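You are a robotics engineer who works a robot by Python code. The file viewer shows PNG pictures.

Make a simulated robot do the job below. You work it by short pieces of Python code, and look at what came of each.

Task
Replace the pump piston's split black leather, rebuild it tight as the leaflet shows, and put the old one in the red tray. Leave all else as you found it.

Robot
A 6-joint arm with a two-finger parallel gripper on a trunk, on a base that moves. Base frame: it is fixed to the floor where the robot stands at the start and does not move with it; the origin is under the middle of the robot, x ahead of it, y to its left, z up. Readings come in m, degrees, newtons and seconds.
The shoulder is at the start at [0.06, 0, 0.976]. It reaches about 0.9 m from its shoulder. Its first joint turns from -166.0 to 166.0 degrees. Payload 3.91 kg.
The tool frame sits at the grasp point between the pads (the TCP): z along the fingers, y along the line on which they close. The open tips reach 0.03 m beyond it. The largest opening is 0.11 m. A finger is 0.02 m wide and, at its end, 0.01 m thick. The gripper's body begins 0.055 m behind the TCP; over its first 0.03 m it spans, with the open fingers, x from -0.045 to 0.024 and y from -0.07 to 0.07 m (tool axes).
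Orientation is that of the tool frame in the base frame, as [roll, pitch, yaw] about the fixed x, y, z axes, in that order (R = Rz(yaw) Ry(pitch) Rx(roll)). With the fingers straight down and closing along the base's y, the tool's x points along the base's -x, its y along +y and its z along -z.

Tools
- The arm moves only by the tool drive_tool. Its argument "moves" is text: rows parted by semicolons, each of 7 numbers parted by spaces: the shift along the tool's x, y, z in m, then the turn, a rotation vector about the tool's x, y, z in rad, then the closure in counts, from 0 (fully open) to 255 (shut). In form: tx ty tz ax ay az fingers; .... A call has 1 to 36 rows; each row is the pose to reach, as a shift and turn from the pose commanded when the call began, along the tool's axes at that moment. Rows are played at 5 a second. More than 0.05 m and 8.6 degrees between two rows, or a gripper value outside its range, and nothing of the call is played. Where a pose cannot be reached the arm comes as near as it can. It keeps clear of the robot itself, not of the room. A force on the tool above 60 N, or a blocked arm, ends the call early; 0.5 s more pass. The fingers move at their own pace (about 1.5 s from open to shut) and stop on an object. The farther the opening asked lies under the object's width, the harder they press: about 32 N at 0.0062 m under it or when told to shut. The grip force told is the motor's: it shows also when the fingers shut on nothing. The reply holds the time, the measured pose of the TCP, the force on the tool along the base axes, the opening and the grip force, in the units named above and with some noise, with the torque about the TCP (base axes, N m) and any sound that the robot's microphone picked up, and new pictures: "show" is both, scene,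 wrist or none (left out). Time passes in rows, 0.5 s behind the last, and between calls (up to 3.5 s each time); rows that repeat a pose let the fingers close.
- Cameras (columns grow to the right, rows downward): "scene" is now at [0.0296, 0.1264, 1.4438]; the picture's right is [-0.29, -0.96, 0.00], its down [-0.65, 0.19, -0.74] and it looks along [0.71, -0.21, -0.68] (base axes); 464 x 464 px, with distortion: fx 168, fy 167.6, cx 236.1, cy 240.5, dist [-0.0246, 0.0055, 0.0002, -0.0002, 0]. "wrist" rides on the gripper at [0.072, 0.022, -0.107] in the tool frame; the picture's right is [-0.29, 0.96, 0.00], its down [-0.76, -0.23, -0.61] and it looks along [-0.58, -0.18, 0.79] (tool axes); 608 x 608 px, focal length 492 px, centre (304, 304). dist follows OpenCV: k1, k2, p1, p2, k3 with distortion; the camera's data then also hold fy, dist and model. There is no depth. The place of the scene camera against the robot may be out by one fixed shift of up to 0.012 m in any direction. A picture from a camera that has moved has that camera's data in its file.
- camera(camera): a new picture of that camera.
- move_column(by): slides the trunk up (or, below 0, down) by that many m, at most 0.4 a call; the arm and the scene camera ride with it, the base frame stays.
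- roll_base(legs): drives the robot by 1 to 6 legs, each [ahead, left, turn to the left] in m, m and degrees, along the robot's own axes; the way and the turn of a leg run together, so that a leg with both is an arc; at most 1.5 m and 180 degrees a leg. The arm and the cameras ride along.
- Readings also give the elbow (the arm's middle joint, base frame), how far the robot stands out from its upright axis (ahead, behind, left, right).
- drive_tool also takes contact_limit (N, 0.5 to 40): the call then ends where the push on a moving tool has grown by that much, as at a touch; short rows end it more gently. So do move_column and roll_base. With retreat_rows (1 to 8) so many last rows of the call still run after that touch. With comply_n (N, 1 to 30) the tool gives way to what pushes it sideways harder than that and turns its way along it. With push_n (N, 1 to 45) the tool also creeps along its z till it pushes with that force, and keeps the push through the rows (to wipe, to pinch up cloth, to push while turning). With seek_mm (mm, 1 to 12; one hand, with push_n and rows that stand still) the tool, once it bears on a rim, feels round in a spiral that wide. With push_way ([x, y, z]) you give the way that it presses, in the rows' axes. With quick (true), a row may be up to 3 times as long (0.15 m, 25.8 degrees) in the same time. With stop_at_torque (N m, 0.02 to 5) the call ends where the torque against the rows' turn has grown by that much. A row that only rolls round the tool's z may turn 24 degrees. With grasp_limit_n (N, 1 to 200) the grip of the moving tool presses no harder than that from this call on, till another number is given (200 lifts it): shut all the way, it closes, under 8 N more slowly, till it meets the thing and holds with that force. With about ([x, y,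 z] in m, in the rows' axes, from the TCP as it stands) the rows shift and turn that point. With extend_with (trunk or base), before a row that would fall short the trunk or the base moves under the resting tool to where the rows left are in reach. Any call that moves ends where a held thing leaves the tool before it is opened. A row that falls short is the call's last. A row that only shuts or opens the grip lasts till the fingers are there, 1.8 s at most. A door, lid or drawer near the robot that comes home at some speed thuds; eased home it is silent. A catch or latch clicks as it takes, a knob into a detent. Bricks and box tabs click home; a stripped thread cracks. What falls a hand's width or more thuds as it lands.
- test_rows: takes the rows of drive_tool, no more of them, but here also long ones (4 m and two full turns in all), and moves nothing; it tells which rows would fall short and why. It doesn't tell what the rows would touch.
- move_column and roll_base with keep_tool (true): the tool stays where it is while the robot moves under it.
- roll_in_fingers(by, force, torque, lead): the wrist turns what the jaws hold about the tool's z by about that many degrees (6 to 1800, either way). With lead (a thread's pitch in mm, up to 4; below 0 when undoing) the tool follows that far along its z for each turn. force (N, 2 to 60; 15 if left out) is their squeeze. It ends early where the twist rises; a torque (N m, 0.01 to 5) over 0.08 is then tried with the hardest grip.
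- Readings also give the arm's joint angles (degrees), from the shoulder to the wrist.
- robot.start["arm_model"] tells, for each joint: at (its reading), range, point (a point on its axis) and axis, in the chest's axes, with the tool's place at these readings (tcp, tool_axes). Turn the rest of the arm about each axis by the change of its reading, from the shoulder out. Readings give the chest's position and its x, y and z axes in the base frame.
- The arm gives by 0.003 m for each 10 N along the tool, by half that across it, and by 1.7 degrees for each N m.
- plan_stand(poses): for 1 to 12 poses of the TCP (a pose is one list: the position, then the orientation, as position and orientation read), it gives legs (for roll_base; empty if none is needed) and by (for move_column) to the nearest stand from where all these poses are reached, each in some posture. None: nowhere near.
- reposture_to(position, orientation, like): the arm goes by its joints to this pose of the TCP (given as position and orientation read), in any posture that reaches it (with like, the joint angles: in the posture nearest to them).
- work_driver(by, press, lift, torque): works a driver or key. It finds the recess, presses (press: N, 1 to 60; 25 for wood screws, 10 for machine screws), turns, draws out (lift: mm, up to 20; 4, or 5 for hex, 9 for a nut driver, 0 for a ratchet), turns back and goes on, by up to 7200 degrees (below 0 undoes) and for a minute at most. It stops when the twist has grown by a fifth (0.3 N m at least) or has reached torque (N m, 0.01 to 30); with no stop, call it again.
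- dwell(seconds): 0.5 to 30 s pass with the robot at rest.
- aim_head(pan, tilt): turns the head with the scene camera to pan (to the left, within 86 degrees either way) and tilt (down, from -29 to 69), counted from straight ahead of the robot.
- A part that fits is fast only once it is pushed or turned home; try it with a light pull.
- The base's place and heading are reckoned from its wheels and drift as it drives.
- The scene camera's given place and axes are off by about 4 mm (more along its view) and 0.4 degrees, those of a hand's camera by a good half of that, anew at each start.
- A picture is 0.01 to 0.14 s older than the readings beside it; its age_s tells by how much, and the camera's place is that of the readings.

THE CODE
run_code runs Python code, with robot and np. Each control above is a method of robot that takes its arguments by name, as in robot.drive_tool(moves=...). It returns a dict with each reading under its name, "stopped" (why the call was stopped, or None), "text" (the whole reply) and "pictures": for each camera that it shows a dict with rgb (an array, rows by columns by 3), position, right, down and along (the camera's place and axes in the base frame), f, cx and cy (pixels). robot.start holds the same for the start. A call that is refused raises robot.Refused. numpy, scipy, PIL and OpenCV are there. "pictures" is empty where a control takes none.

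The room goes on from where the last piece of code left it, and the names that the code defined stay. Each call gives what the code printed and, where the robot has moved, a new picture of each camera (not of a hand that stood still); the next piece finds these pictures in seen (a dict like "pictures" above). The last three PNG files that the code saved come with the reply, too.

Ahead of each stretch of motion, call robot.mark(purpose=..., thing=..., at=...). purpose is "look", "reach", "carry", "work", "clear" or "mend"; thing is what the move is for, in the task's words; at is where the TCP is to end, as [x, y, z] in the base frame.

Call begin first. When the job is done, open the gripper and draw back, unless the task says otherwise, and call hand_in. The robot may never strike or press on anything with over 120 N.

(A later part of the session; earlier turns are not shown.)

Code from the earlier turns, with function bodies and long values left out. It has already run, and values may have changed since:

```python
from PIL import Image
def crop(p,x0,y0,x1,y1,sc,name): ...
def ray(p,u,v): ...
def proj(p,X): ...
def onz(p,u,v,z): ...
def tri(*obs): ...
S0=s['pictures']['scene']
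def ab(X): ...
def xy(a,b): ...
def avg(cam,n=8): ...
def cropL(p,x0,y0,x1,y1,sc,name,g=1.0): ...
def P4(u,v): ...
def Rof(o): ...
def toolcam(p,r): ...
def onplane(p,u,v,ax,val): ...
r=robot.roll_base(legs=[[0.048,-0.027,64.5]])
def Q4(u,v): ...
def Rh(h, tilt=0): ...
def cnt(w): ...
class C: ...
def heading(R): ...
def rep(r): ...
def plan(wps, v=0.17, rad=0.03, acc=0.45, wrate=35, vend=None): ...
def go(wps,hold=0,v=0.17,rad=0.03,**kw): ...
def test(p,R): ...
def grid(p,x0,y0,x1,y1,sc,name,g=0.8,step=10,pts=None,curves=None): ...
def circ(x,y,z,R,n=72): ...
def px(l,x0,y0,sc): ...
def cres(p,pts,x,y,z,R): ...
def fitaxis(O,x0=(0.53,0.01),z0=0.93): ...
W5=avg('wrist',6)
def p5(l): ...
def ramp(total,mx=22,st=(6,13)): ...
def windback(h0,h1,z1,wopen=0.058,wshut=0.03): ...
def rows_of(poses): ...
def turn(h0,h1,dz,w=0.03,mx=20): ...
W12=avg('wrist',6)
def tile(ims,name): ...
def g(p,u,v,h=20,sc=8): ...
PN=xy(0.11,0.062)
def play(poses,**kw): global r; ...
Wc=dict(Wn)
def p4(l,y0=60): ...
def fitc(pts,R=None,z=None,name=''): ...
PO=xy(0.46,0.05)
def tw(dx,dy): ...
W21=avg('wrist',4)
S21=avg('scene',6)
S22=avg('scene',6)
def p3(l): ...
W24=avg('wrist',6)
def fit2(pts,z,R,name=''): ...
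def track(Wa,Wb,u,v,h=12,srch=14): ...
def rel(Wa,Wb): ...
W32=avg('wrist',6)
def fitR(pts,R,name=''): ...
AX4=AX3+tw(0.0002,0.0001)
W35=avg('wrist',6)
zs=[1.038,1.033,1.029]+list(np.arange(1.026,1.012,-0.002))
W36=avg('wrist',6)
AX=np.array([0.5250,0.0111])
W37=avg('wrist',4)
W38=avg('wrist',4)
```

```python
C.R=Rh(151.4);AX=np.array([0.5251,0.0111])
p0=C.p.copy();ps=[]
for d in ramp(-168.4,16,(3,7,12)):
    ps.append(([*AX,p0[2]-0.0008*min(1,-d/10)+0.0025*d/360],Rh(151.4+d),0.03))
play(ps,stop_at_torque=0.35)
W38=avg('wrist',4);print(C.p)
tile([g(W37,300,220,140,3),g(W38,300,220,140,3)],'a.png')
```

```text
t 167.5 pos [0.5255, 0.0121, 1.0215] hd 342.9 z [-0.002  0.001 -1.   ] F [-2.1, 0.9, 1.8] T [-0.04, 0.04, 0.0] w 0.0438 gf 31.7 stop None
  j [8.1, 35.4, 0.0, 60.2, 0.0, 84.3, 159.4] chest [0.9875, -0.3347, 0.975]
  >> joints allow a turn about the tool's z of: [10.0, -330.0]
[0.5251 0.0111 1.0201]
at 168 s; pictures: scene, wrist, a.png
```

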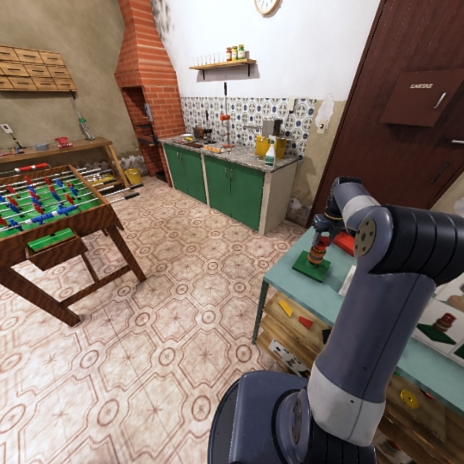

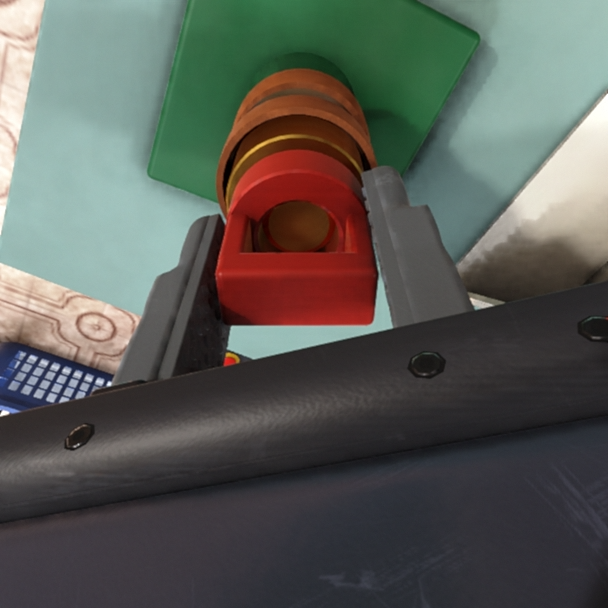

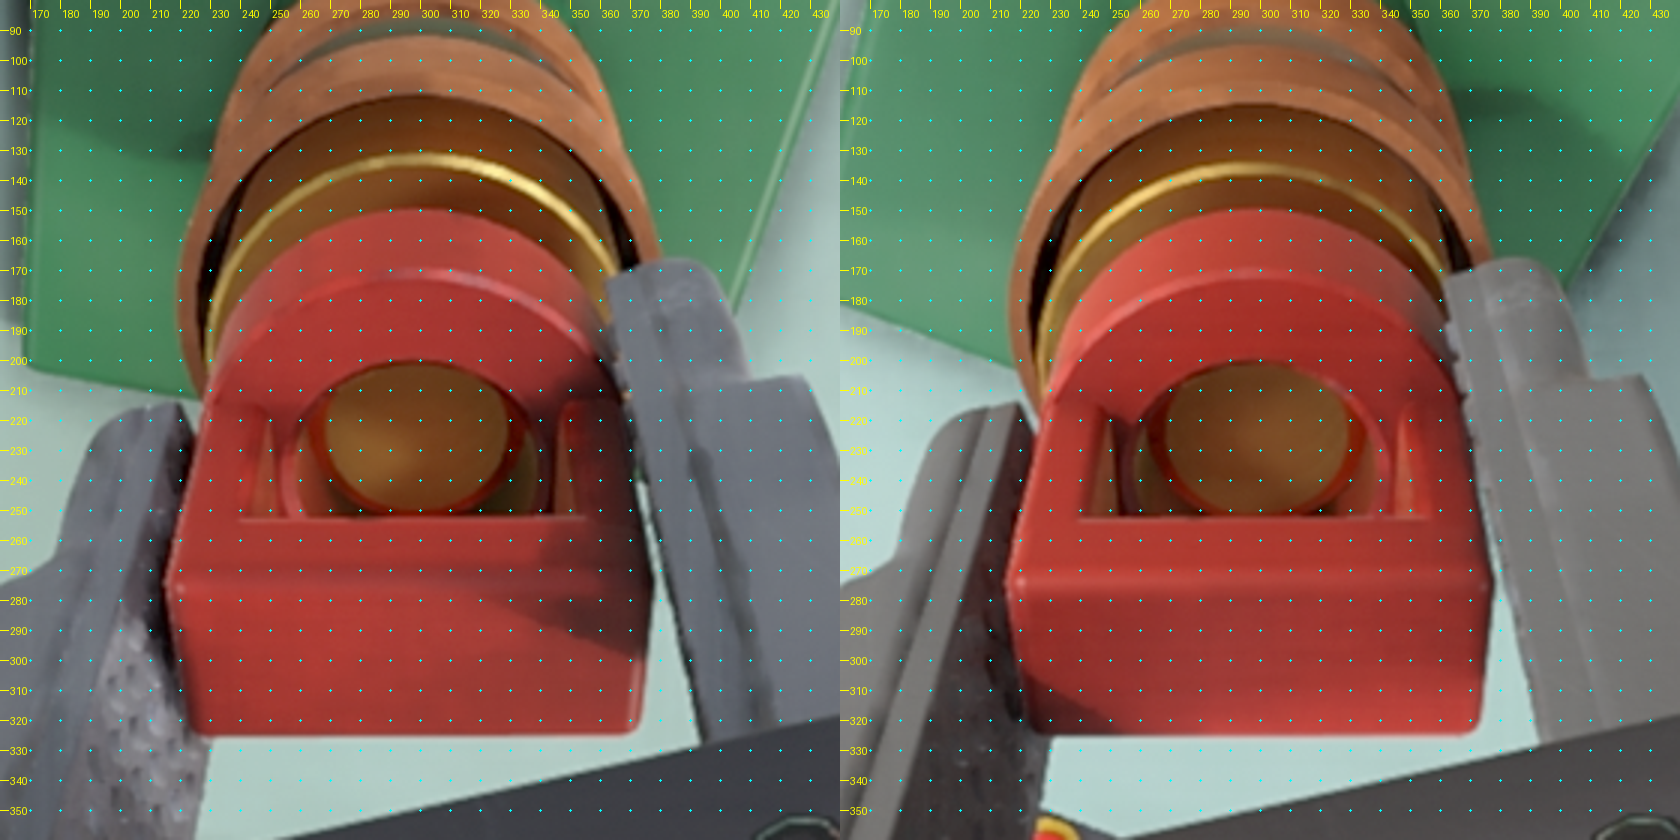

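```python
AX=np.array([0.5248,0.0112]);tot=168
ims=[]
for k in range(3):
    z=1.0206-0.00222*k
    play(windback(-17,303,z))
    if r['stopped'] or not 0.041<r['width']<0.046:break
    play(turn(303,-17,-0.0026),stop_at_torque=0.35)
    Wk=avg('wrist',3);ims.append(g(Wk,300,220,140,2))
    if r['stopped']:break
    tot+=320
print(tot,C.p);tile(ims,'a.png')
```

```text
t 172.9 pos [0.5269, 0.0118, 1.02] hd 302.8 z [-0.004 -0.    -1.   ] F [0.1, -0.3, 0.0] T [-0.03, -0.01, 0.03] w 0.0436 gf 32.4 stop None
  j [8.1, 35.2, 0.0, 60.7, 0.2, 83.9, -160.5] chest [0.9878, -0.3348, 0.975]
  >> joints allow a turn about the tool's z of: [330.0, -10.0]
t 177.1 pos [0.526, 0.0111, 1.0192] hd 342.8 z [ 0.003 -0.003 -1.   ] F [2.1, -1.2, 1.2] T [0.01, 0.04, -0.03] w 0.0436 gf 32.1 stop None
  j [8.2, 35.4, 0.0, 60.6, 0.1, 84.0, 159.4] chest [0.9881, -0.3349, 0.975]
  >> joints allow a turn about the tool's z of: [10.0, -330.0]
t 181.8 pos [0.5256, 0.0108, 1.0192] hd 302.7 z [ 0.001  0.002 -1.   ] F [0.3, 0.5, -0.9] T [-0.03, 0.01, 0.02] w 0.0434 gf 32.6 stop None
  j [8.0, 35.4, 0.0, 60.7, 0.0, 83.9, -160.5] chest [0.9878, -0.3348, 0.975]
  >> joints allow a turn about the tool's z of: [330.0, -10.0]
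t 185.9 pos [0.5257, 0.0112, 1.0167] hd 342.8 z [-0. -0. -1.] F [0.1, 0.7, 4.1] T [-0.01, -0.01, 0.06] w 0.0433 gf 32.5 stop None
  j [8.1, 35.5, 0.0, 60.9, 0.0, 83.6, 159.4] chest [0.9879, -0.3348, 0.975]
  >> joints allow a turn about the tool's z of: [10.0, -330.0]
t 191.7 pos [0.5255, 0.0109, 1.0164] hd 303.1 z [ 0.001  0.002 -1.   ] F [0.9, 0.2, 0.4] T [0.03, 0.0, 0.03] w 0.0437 gf 31.9 stop None
  j [8.0, 35.4, 0.0, 61.0, -0.1, 83.5, -160.8] chest [0.9878, -0.3348, 0.975]
  >> joints allow a turn about the tool's z of: [330.0, -10.0]
t 195.9 pos [0.5268, 0.0115, 1.0155] hd 342.5 z [ 0.001  0.002 -1.   ] F [-0.8, 0.8, 3.7] T [-0.1, -0.03, 0.04] w 0.0437 gf 31.8 stop None
  j [8.1, 35.5, 0.0, 61.2, 0.0, 83.2, 159.7] chest [0.9879, -0.3349, 0.975]
  >> joints allow a turn about the tool's z of: [10.0, -330.0]
1128 [0.5248 0.0112 1.0136]
at 196 s; pictures: scene, wrist, a.png
```

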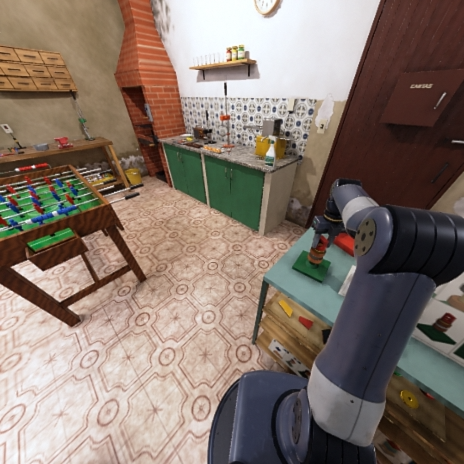

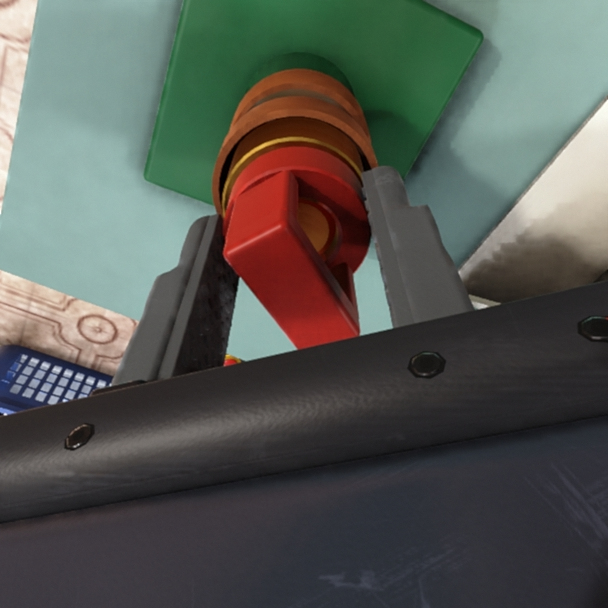

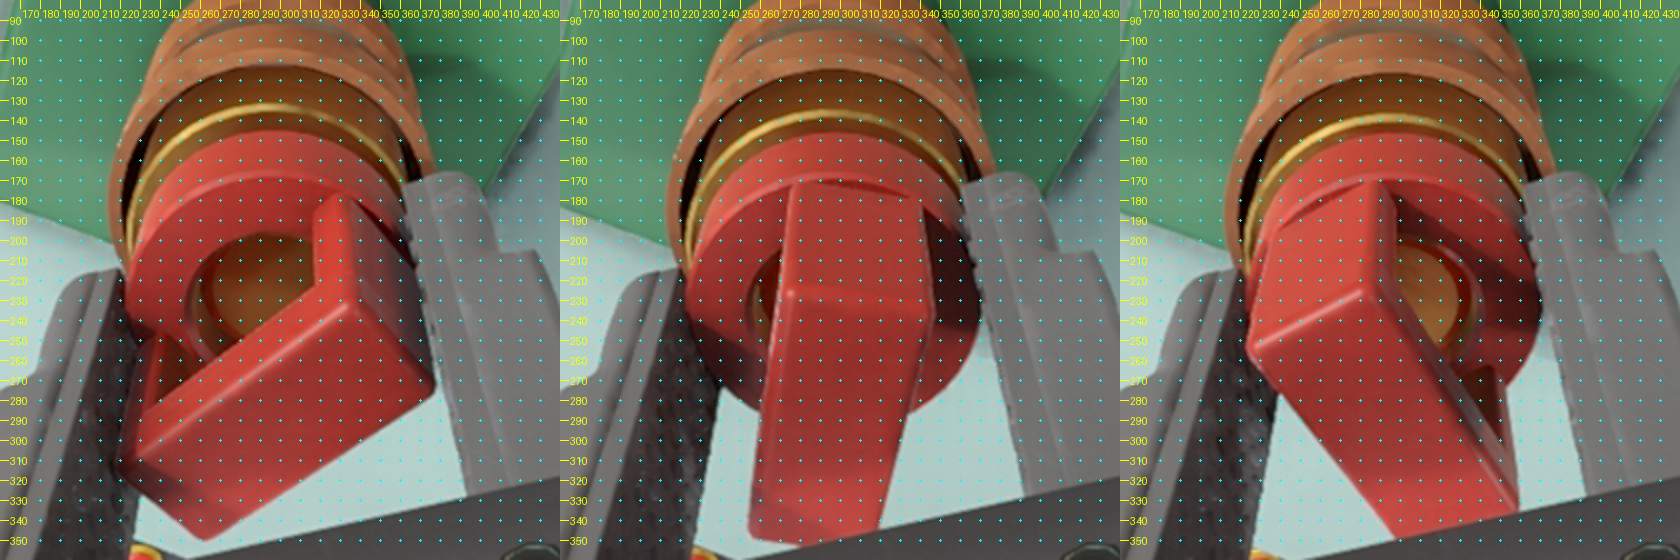

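```python
play(windback(-17,303,1.0135))
ps=[([*AX,1.0135+0.0022*d/360],Rh(303+d),0.03) for d in ramp(-320,12,(5,9))]
play(ps,stop_at_torque=0.4)
W39=avg('wrist',4);print(C.p,heading(C.R))
grid(W39,170,60,450,360,4,'a.png',.7)
```

```text
t 200.6 pos [0.5247, 0.0121, 1.0149] hd 303.0 z [ 0.001  0.002 -1.   ] F [-0.6, 0.2, -0.5] T [-0.05, -0.03, 0.06] w 0.0431 gf 32.1 stop None
  j [8.1, 35.6, 0.0, 61.3, -0.1, 83.0, -160.8] chest [0.9877, -0.3348, 0.975]
  >> joints allow a turn about the tool's z of: [330.0, -10.0]
t 207.1 pos [0.5249, 0.0123, 1.0129] hd 343.8 z [ 0.004  0.001 -1.   ] F [-1.5, 0.4, -0.7] T [0.02, -0.02, -0.27] w 0.043 gf 32.1 stop stopped in row 29: the torque grew by the amount asked; the commanded pose is now the measured one
  j [8.1, 35.7, 0.0, 61.4, 0.0, 82.9, 158.5] chest [0.9877, -0.3347, 0.975]
  >> joints allow a turn about the tool's z of: [10.0, -330.0]
  >> stopped in row 29: the torque grew by the amount asked; the commanded pose is now the measured one
[0.5248 0.0112 1.0115] -16.14634146341463
at 207 s; pictures: scene, wrist, a.png
```

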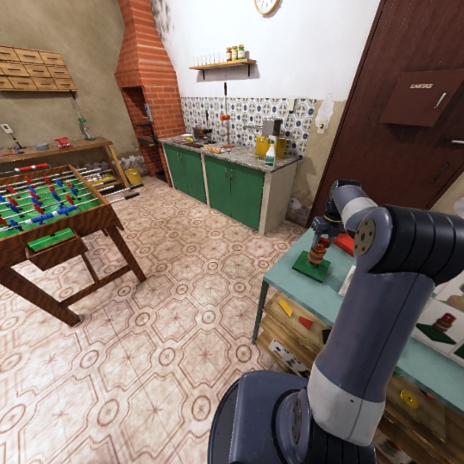

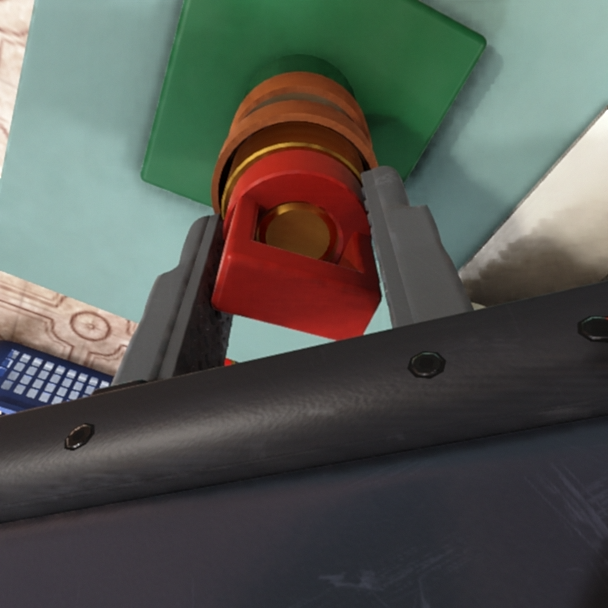

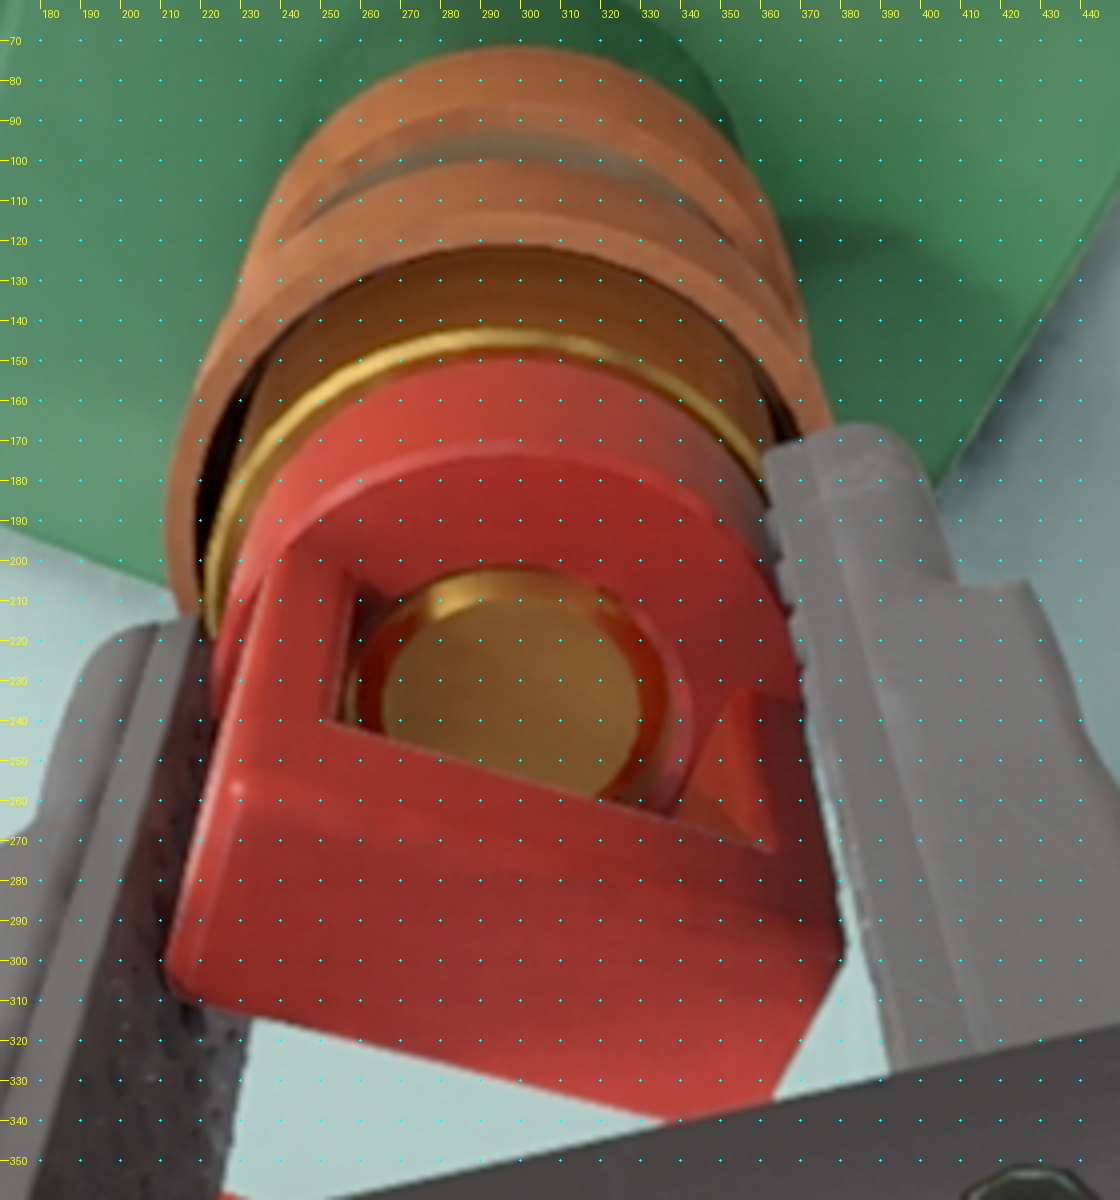

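```python
C.R=Rh(-16.2);p0=C.p.copy()
ps=[(p0,Rh(-16.2-d),0.03) for d in (1.5,3,4.5,6,7.5,9,10,10,10)]
play(ps,stop_at_torque=1.6)
W40=avg('wrist',4);print(C.p,heading(C.R))
grid(W40,170,60,450,360,4,'a.png',.7)
```

```text
t 209.8 pos [0.5248, 0.0123, 1.0129] hd 335.9 z [ 0.002 -0.001 -1.   ] F [1.0, 0.6, 0.3] T [-0.08, 0.01, 0.7] w 0.043 gf 32.1 stop None
  j [8.1, 35.7, 0.0, 61.3, 0.0, 83.0, 166.4] chest [0.9877, -0.3347, 0.975]
  >> mean force: [0.53, 1.01, 0.04]
  >> joints allow a turn about the tool's z of: [0.0, -340.0]
[0.5248 0.0112 1.0115] -26.199999999999996
at 210 s; pictures: scene, wrist, a.png
```

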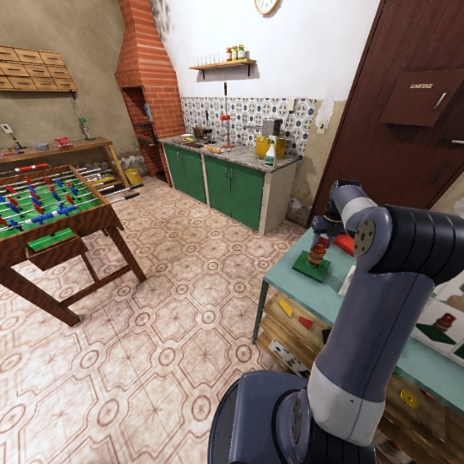

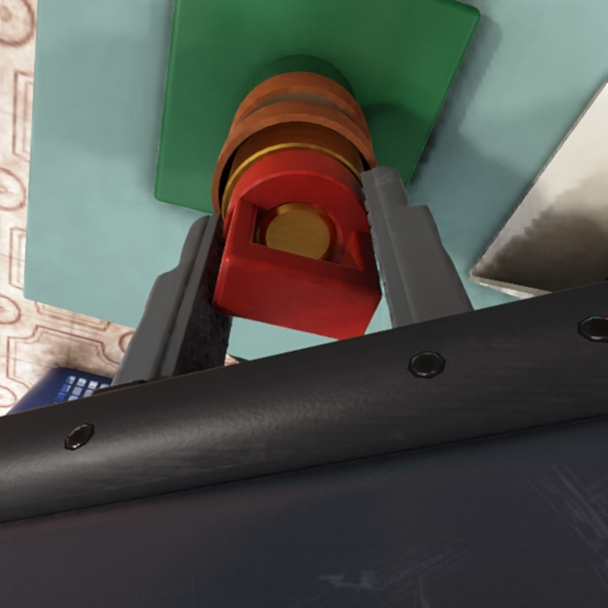

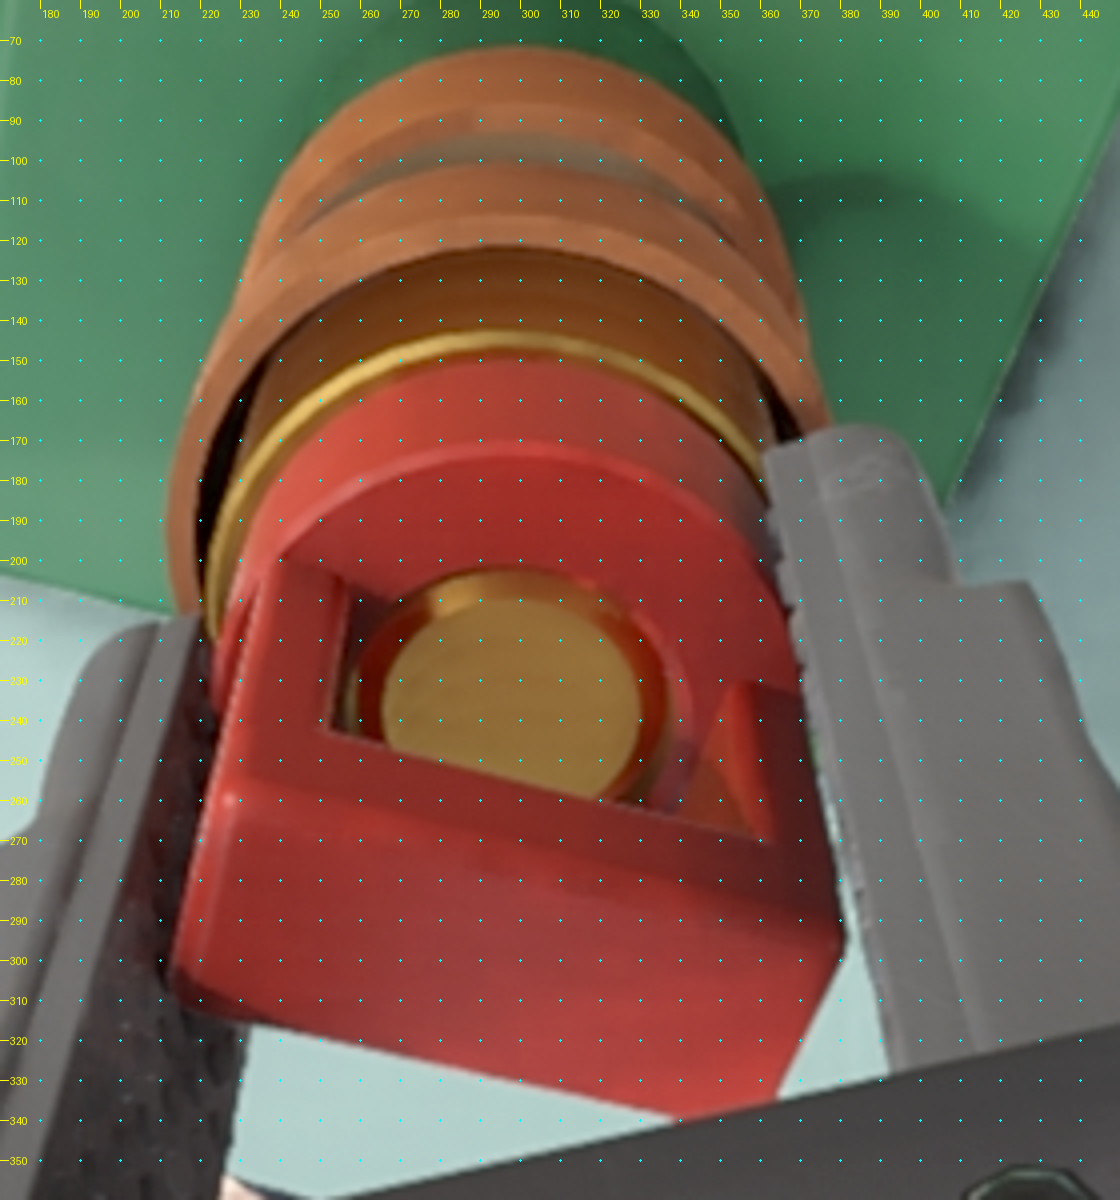

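```python
def bailang(W_,a,b):
    A_,B_=onz(Wc,*a,-0.012),onz(Wc,*b,-0.012);d=B_-A_;return -(np.degrees(np.arctan2(d[1],d[0]))-90)
print('W39',343.8+bailang(W39,*p4([(200,1003),(665,1122)])),'W40',335.9+bailang(W40,*p4([(205,1015),(675,1119)])),'W5',122.6+bailang(W5,*p5([(220,1241),(840,1085)])))
play(windback(-26.2,128,1.0122))
W41=avg('wrist',4);p0=C.p.copy()
ps=[(p0,Rh(128-d),0.03) for d in (1.5,3,4.2,5.2,6,6,6)]
play(ps,stop_at_torque=1.5)
W42=avg('wrist',4)
tile([g(W41,300,250,110,4),g(W42,300,250,110,4)],'a.png')
```

```text
W39 308.34737897634693 W40 302.8328819094278 W5 123.07957630502558
t 213.3 pos [0.5249, 0.0122, 1.0133] hd 129.1 z [ 0.     0.002 -1.   ] F [-1.1, -0.8, 0.1] T [-0.06, 0.02, 0.03] w 0.043 gf 32.3 stop None
  j [8.1, 35.6, 0.0, 61.6, -0.1, 82.7, 13.3] chest [0.9877, -0.3348, 0.975]
  >> joints allow a turn about the tool's z of: [150.0, -180.0]
t 214.8 pos [0.525, 0.0119, 1.0134] hd 123.5 z [ 0.004  0.    -1.   ] F [0.9, 0.6, -0.3] T [0.0, -0.05, 0.34] w 0.043 gf 31.8 stop None
  j [8.0, 35.7, 0.0, 61.3, -0.1, 83.1, 18.9] chest [0.9878, -0.3347, 0.975]
  >> mean force: [0.37, 0.28, -0.15]
  >> joints allow a turn about the tool's z of: [150.0, -190.0]
at 215 s; pictures: scene, wrist, a.png
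```

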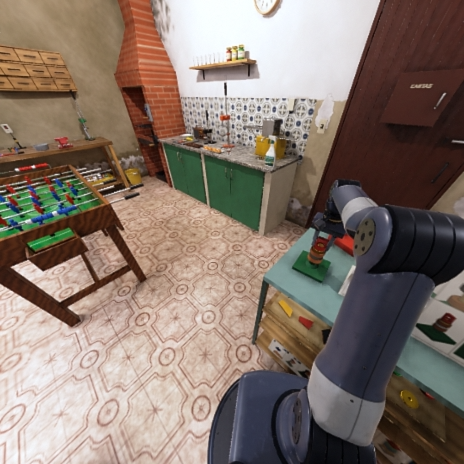

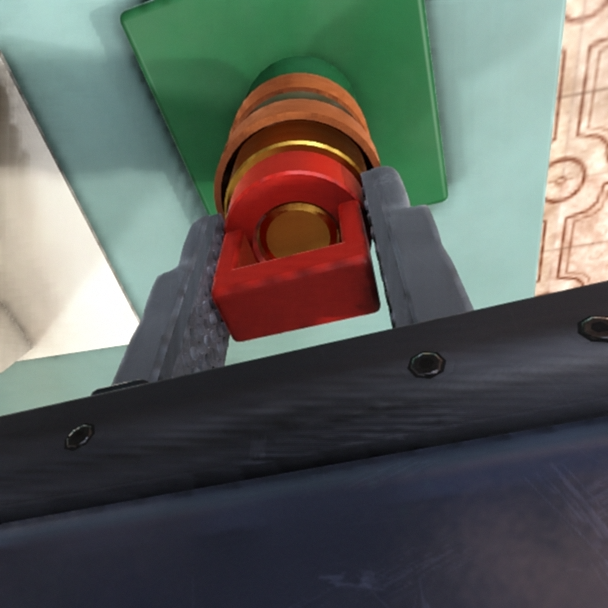

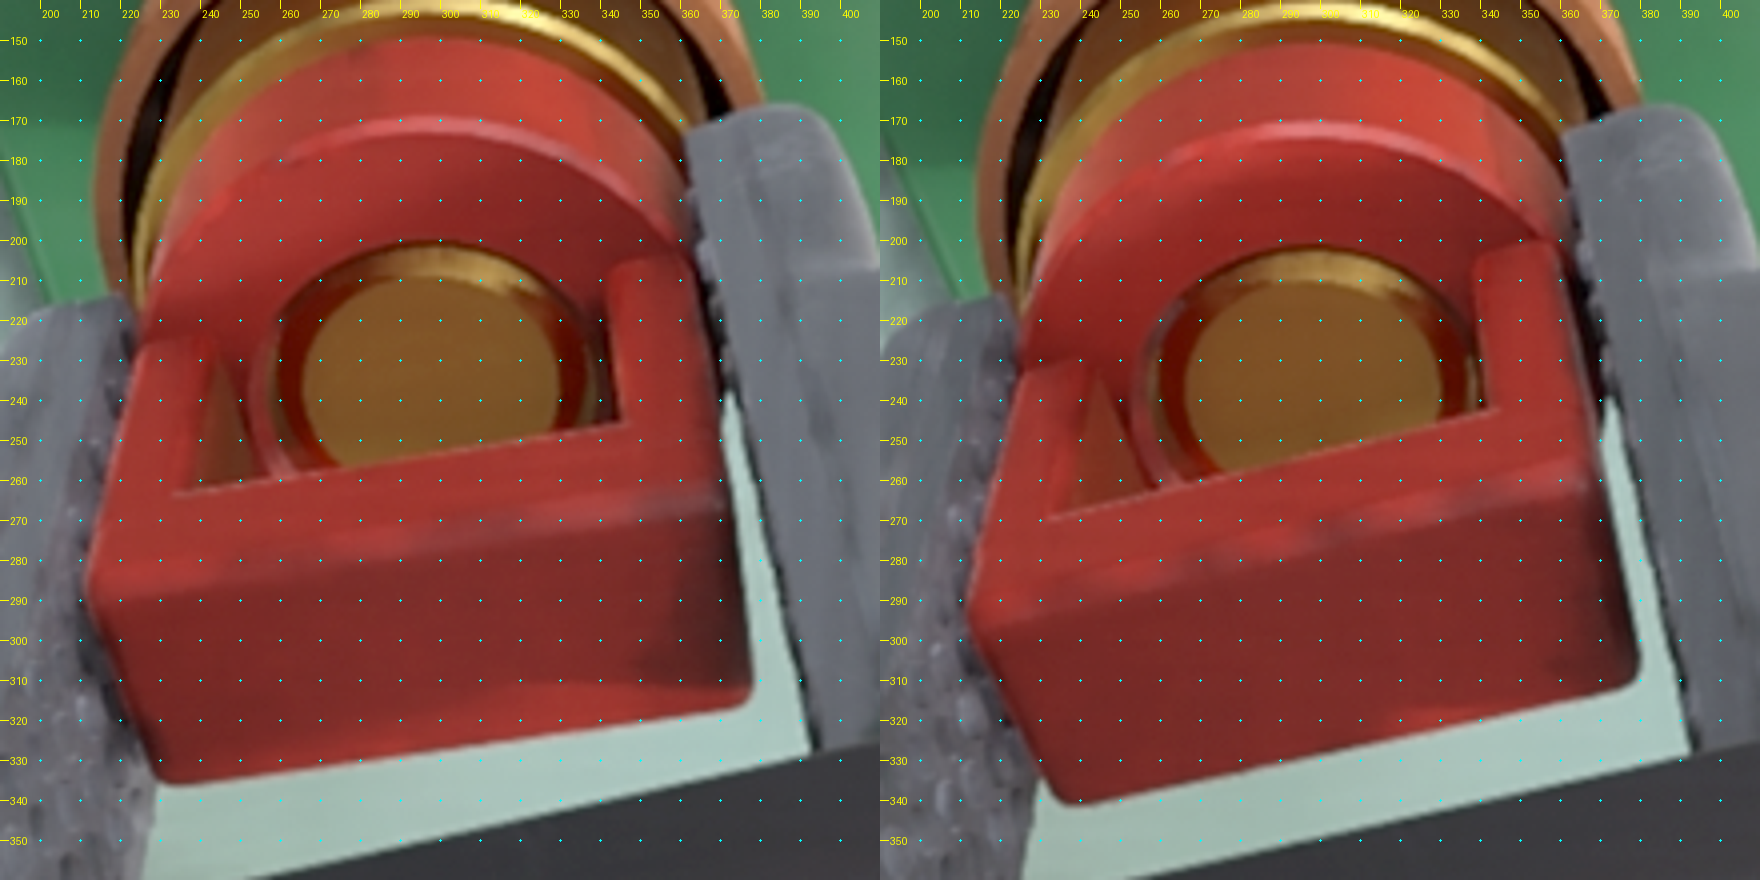

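```python
print('W41',129.1+bailang(W41,*px([(190,784),(735,709)],190,140,4)),'W42',123.5+bailang(W42,*px([(1090-880,805),(1620-880,689)],190,140,4)))
robot.mark(purpose="clear",thing="pump piston's red nut",at=[*map(float,AX),1.012])
play([(C.p,C.R,0.066)])
robot.mark(purpose="reach",thing="split black leather",at=[*map(float,PO),0.897])
go([([*AX,1.085],Rh(123),0.074),([*xy(0.30,0.07),1.05],None,0.076),([*PO,0.97],None,0.076),([*PO,0.93],None,0.076),([*PO,0.897],None,0.076,0.08)],rad=0.025)
W43=avg('wrist',6);S43=avg('scene',8)
tile([g(W43,300,220,110,3),g(W21,300,220,110,3)],'a.png')
grid(S43,290,215,390,295,12,'b.png',.7)
for z in(.89,.90):
    T=np.array([onz(S0,70+u/4,160+v/4,z) for u,v in[(316,470),(443,428),(487,545),(338,605)]]);print(T,T.mean(0),np.linalg.norm(T-np.roll(T,1,0),axis=1))
print(np.array([onz(S0,70+u/4,160+v/4,.872) for u,v in[(733,397),(664,468),(577,410)]]))
```

```text
W41 122.47167970341788 W42 122.65554363385661
t 215.6 pos [0.5261, 0.0118, 1.0135] hd 123.0 z [ 0.006 -0.002 -1.   ] F [-0.3, -0.7, -0.1] T [-0.01, -0.02, -0.02] w 0.0663 gf 0.1 stop None
  j [8.0, 35.7, 0.0, 61.2, -0.1, 83.3, 19.4] chest [0.9877, -0.3348, 0.975]
  >> mean force: [0.22, -0.11, -0.23]
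  >> joints allow a turn about the tool's z of: [150.0, -190.0]
t 219.6 pos [0.8607, 0.0536, 0.9062] hd 123.6 z [-0.019 -0.009 -1.   ] F [2.2, -0.9, 25.5] T [-0.63, 0.76, 0.0] w 0.0741 gf 0.1 stop None
  j [49.2, 21.9, 0.0, 102.3, 1.5, 56.1, -23.3] chest [0.9893, -0.3368, 0.9771]
  >> joints allow a turn about the tool's z of: [190.0, -150.0]
[[0.4986 0.3452 0.89  ]
 [0.5169 0.2214 0.89  ]
 [0.3691 0.1908 0.89  ]
 [0.3486 0.317  0.89  ]] [0.4333 0.2686 0.89  ] [0.1526 0.1252 0.1509 0.1278]
[[0.4902 0.3413 0.9   ]
 [0.5081 0.2196 0.9   ]
 [0.363  0.1897 0.9   ]
 [0.3429 0.3135 0.9   ]] [0.426 0.266 0.9  ] [0.1499 0.1229 0.1482 0.1255]
[[ 0.4849 -0.0903  0.872 ]
 [ 0.4155  0.0112  0.872 ]
 [ 0.5164  0.0811  0.872 ]]
at 220 s; pictures: scene, wrist, a.png, b.png
```

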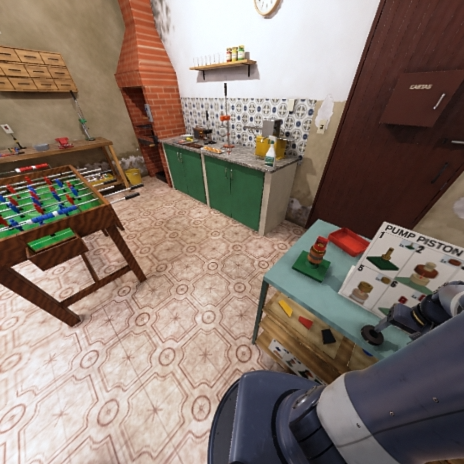

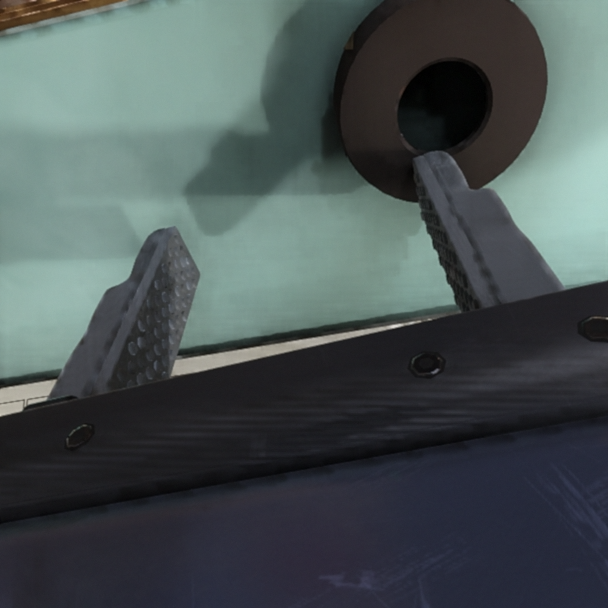

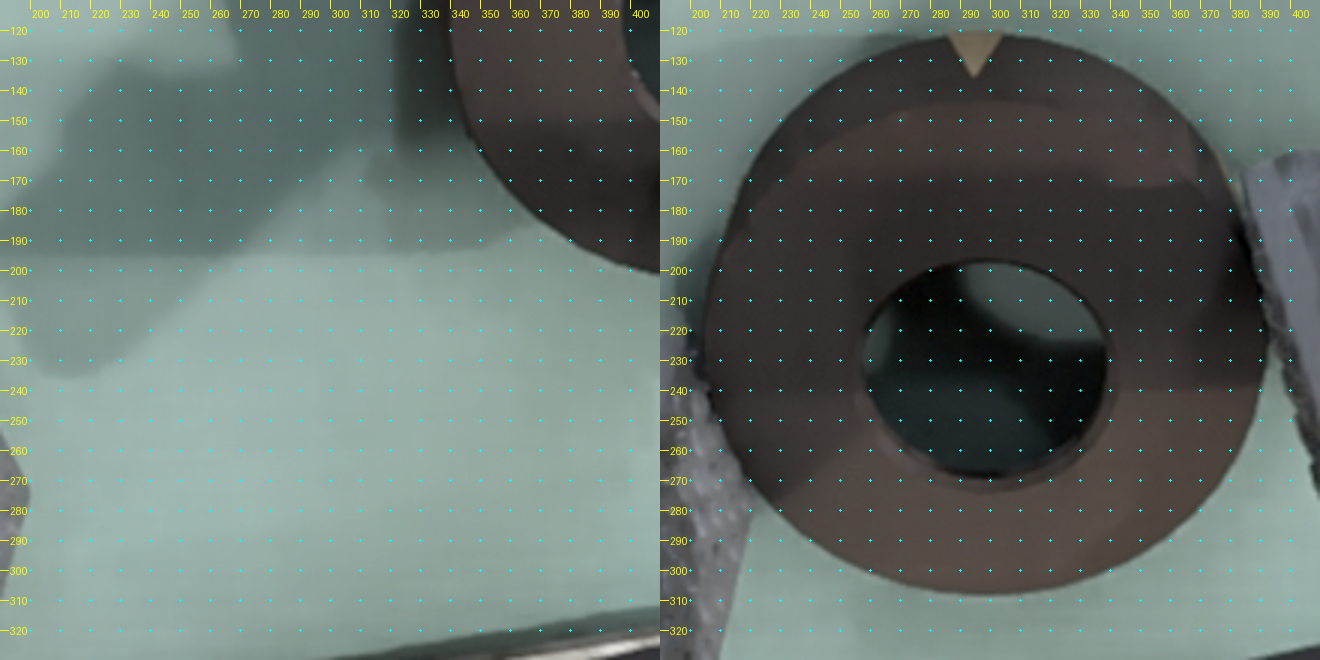

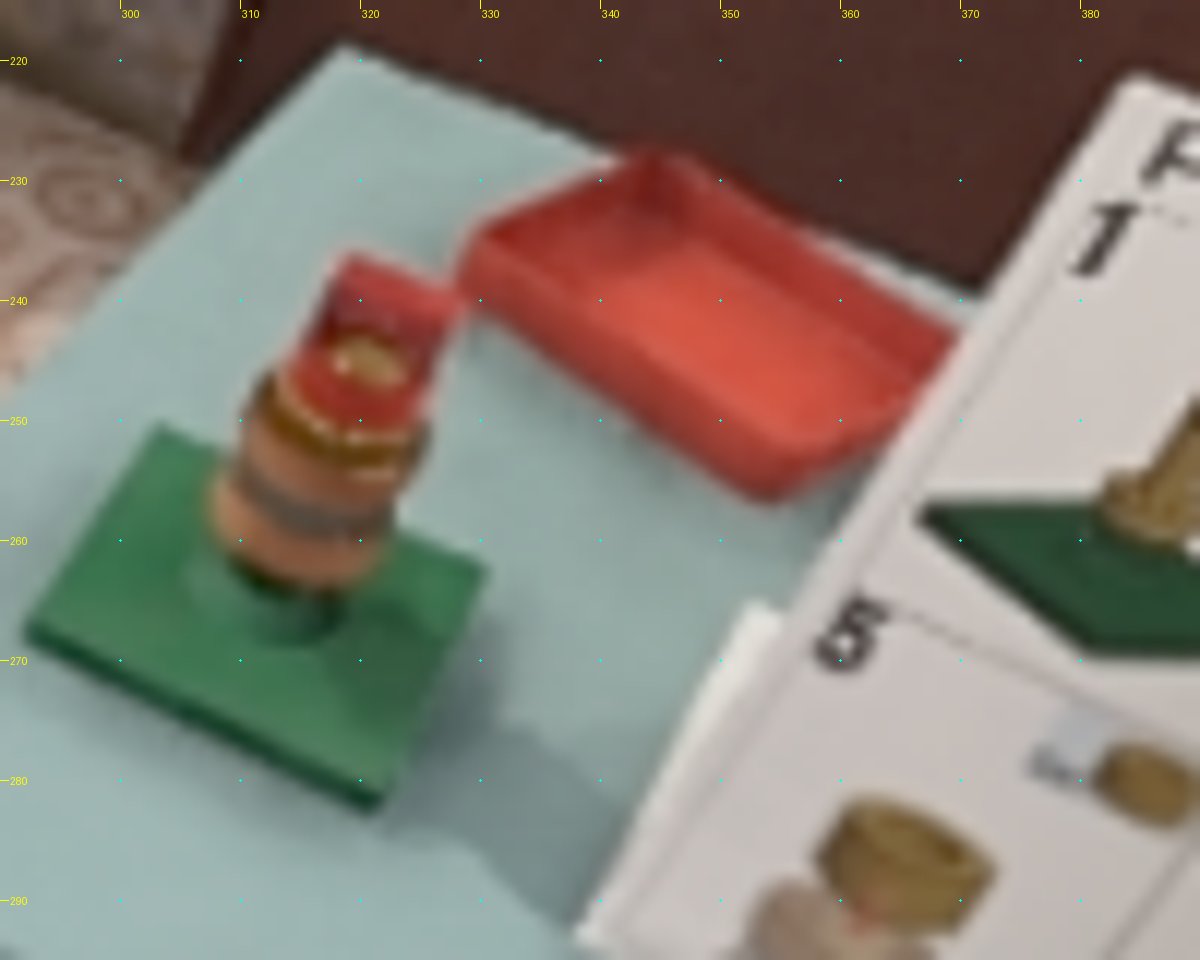

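```python
grid(W43,320,0,570,220,5,'a.png',.55)
Rm=Rof(r['orientation']);pm=np.array(r['position'])
ring=circ(-0.002,-0.125,0.017,0.0285)
print([proj(Wc,x).round() for x in ring[::9]])
tile([Image.fromarray(x['rgb'][290:380,340:440]).resize((500,450),Image.LANCZOS) for x in(S21,S22,S43)],'b.png')
print([ab(pm+Rm@onz(Wc,u,v,0.045)) for u,v in[(0,36),(140,2)]])
```

```text
[array([-122.,  273.]), array([-46., 280.]), array([ 19., 323.]), array([ 33., 371.]), array([ -3., 396.]), array([-65., 390.]), array([-127.,  355.]), array([-151.,  305.])]
[array([ 0.5307, -0.0131]), array([ 0.4898, -0.0117])]
at 220 s; pictures: a.png, b.png
```

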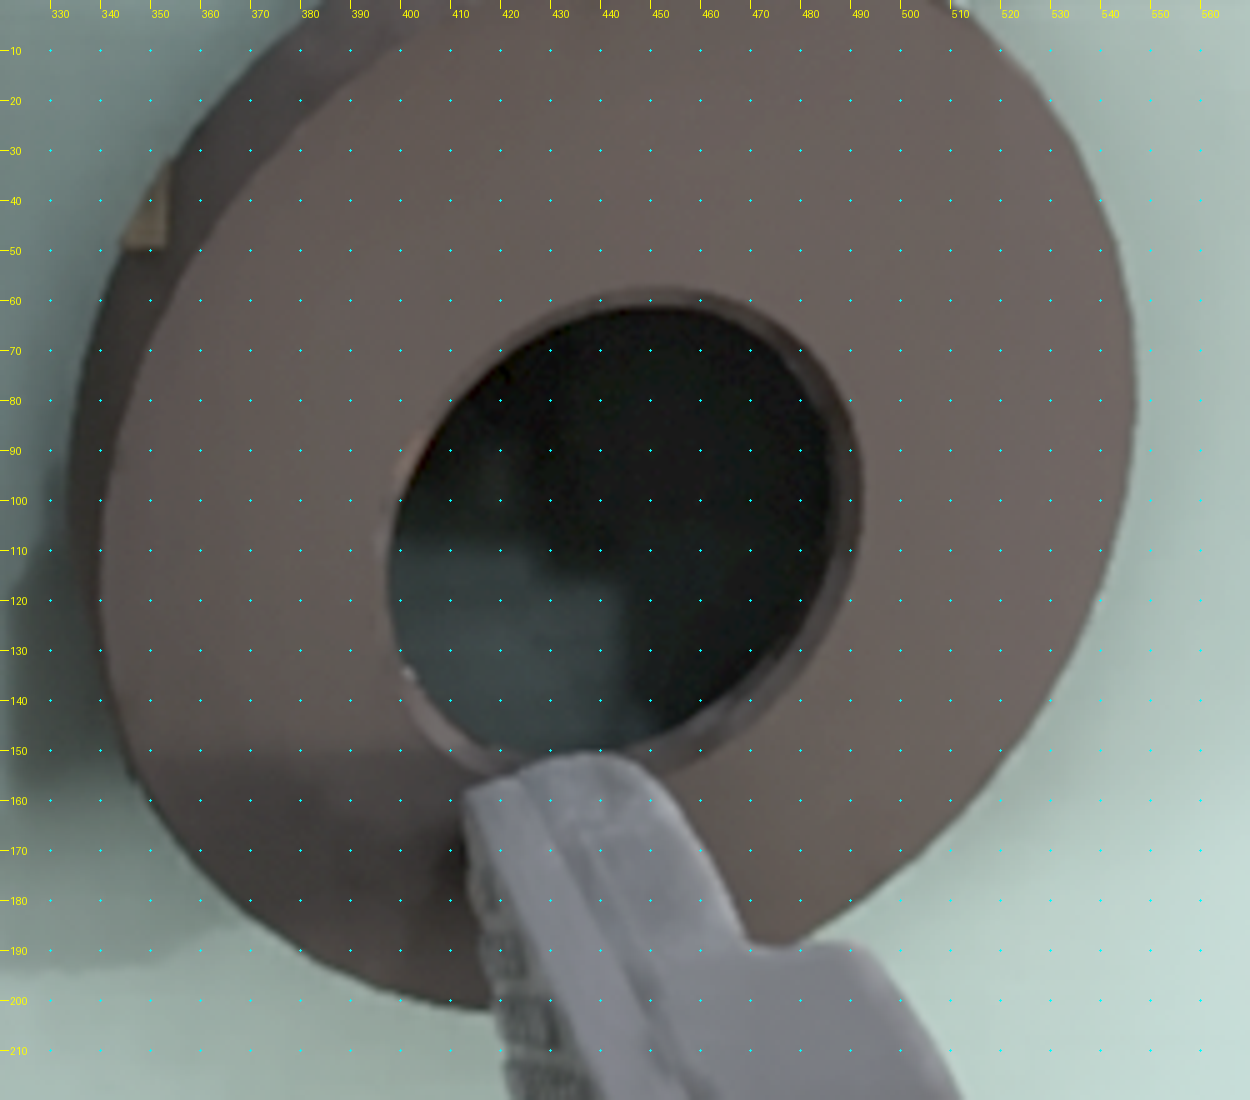

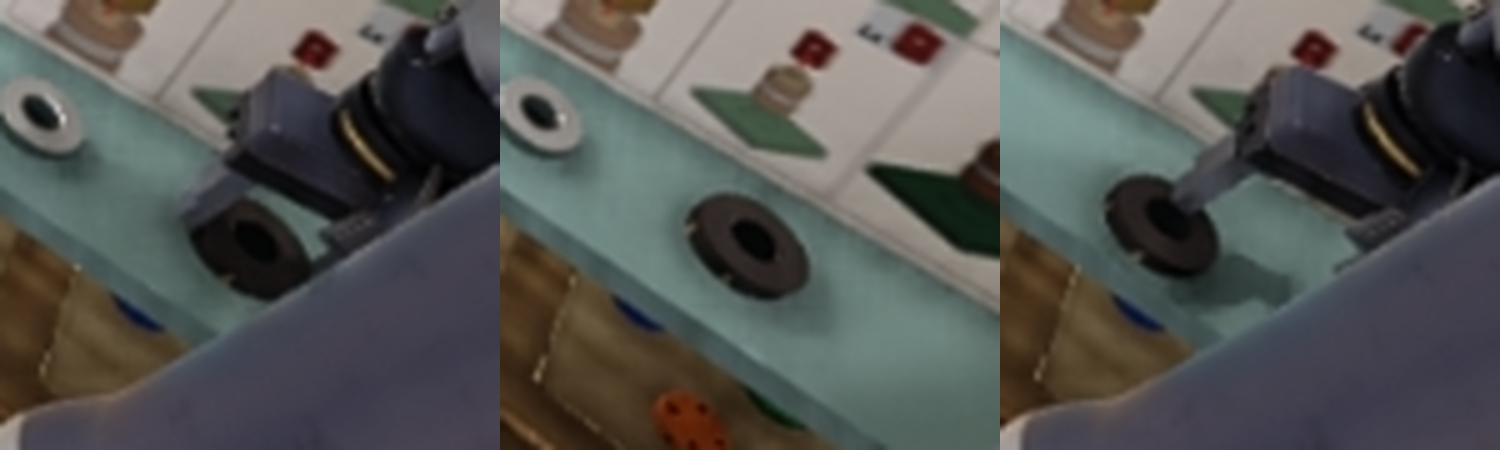

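```python
top=px([(100,570),(135,370),(230,195),(380,50),(1040,90),(1115,240),(1138,400),(1095,610),(990,780),(830,925),(480,1010),(320,960),(170,830),(115,700)],320,0,5)
c=fitR(top,0.0273);Xw=pm+Rm@c;print(Xw,ab(Xw))
PO2=Xw[:2]-[0.001,0.001]
robot.mark(purpose="mend",thing="split black leather",at=[*map(float,PO2),0.897])
go([([*PO,0.93],None,0.08),([*PO2,0.932],None,0.088)],v=0.09,rad=0.012)
W44=avg('wrist',4)
grid(W44,170,60,450,360,4,'a.png',.6)
```

```text
[ 0.02    0.02   -0.0288] rms 17.59
[0.8557 0.0261 0.9353] [0.4452 0.0318]
t 221.8 pos [0.8541, 0.0297, 0.9314] hd 123.5 z [ 0.003  0.002 -1.   ] F [0.3, 0.6, 0.6] T [-0.01, 0.03, 0.01] w 0.0889 gf 0.1 stop None
  j [46.6, 15.8, 0.0, 104.8, -0.3, 59.4, -19.6] chest [0.9878, -0.3351, 0.9754]
  >> joints allow a turn about the tool's z of: [190.0, -150.0]
at 222 s; pictures: scene, wrist, a.png
```

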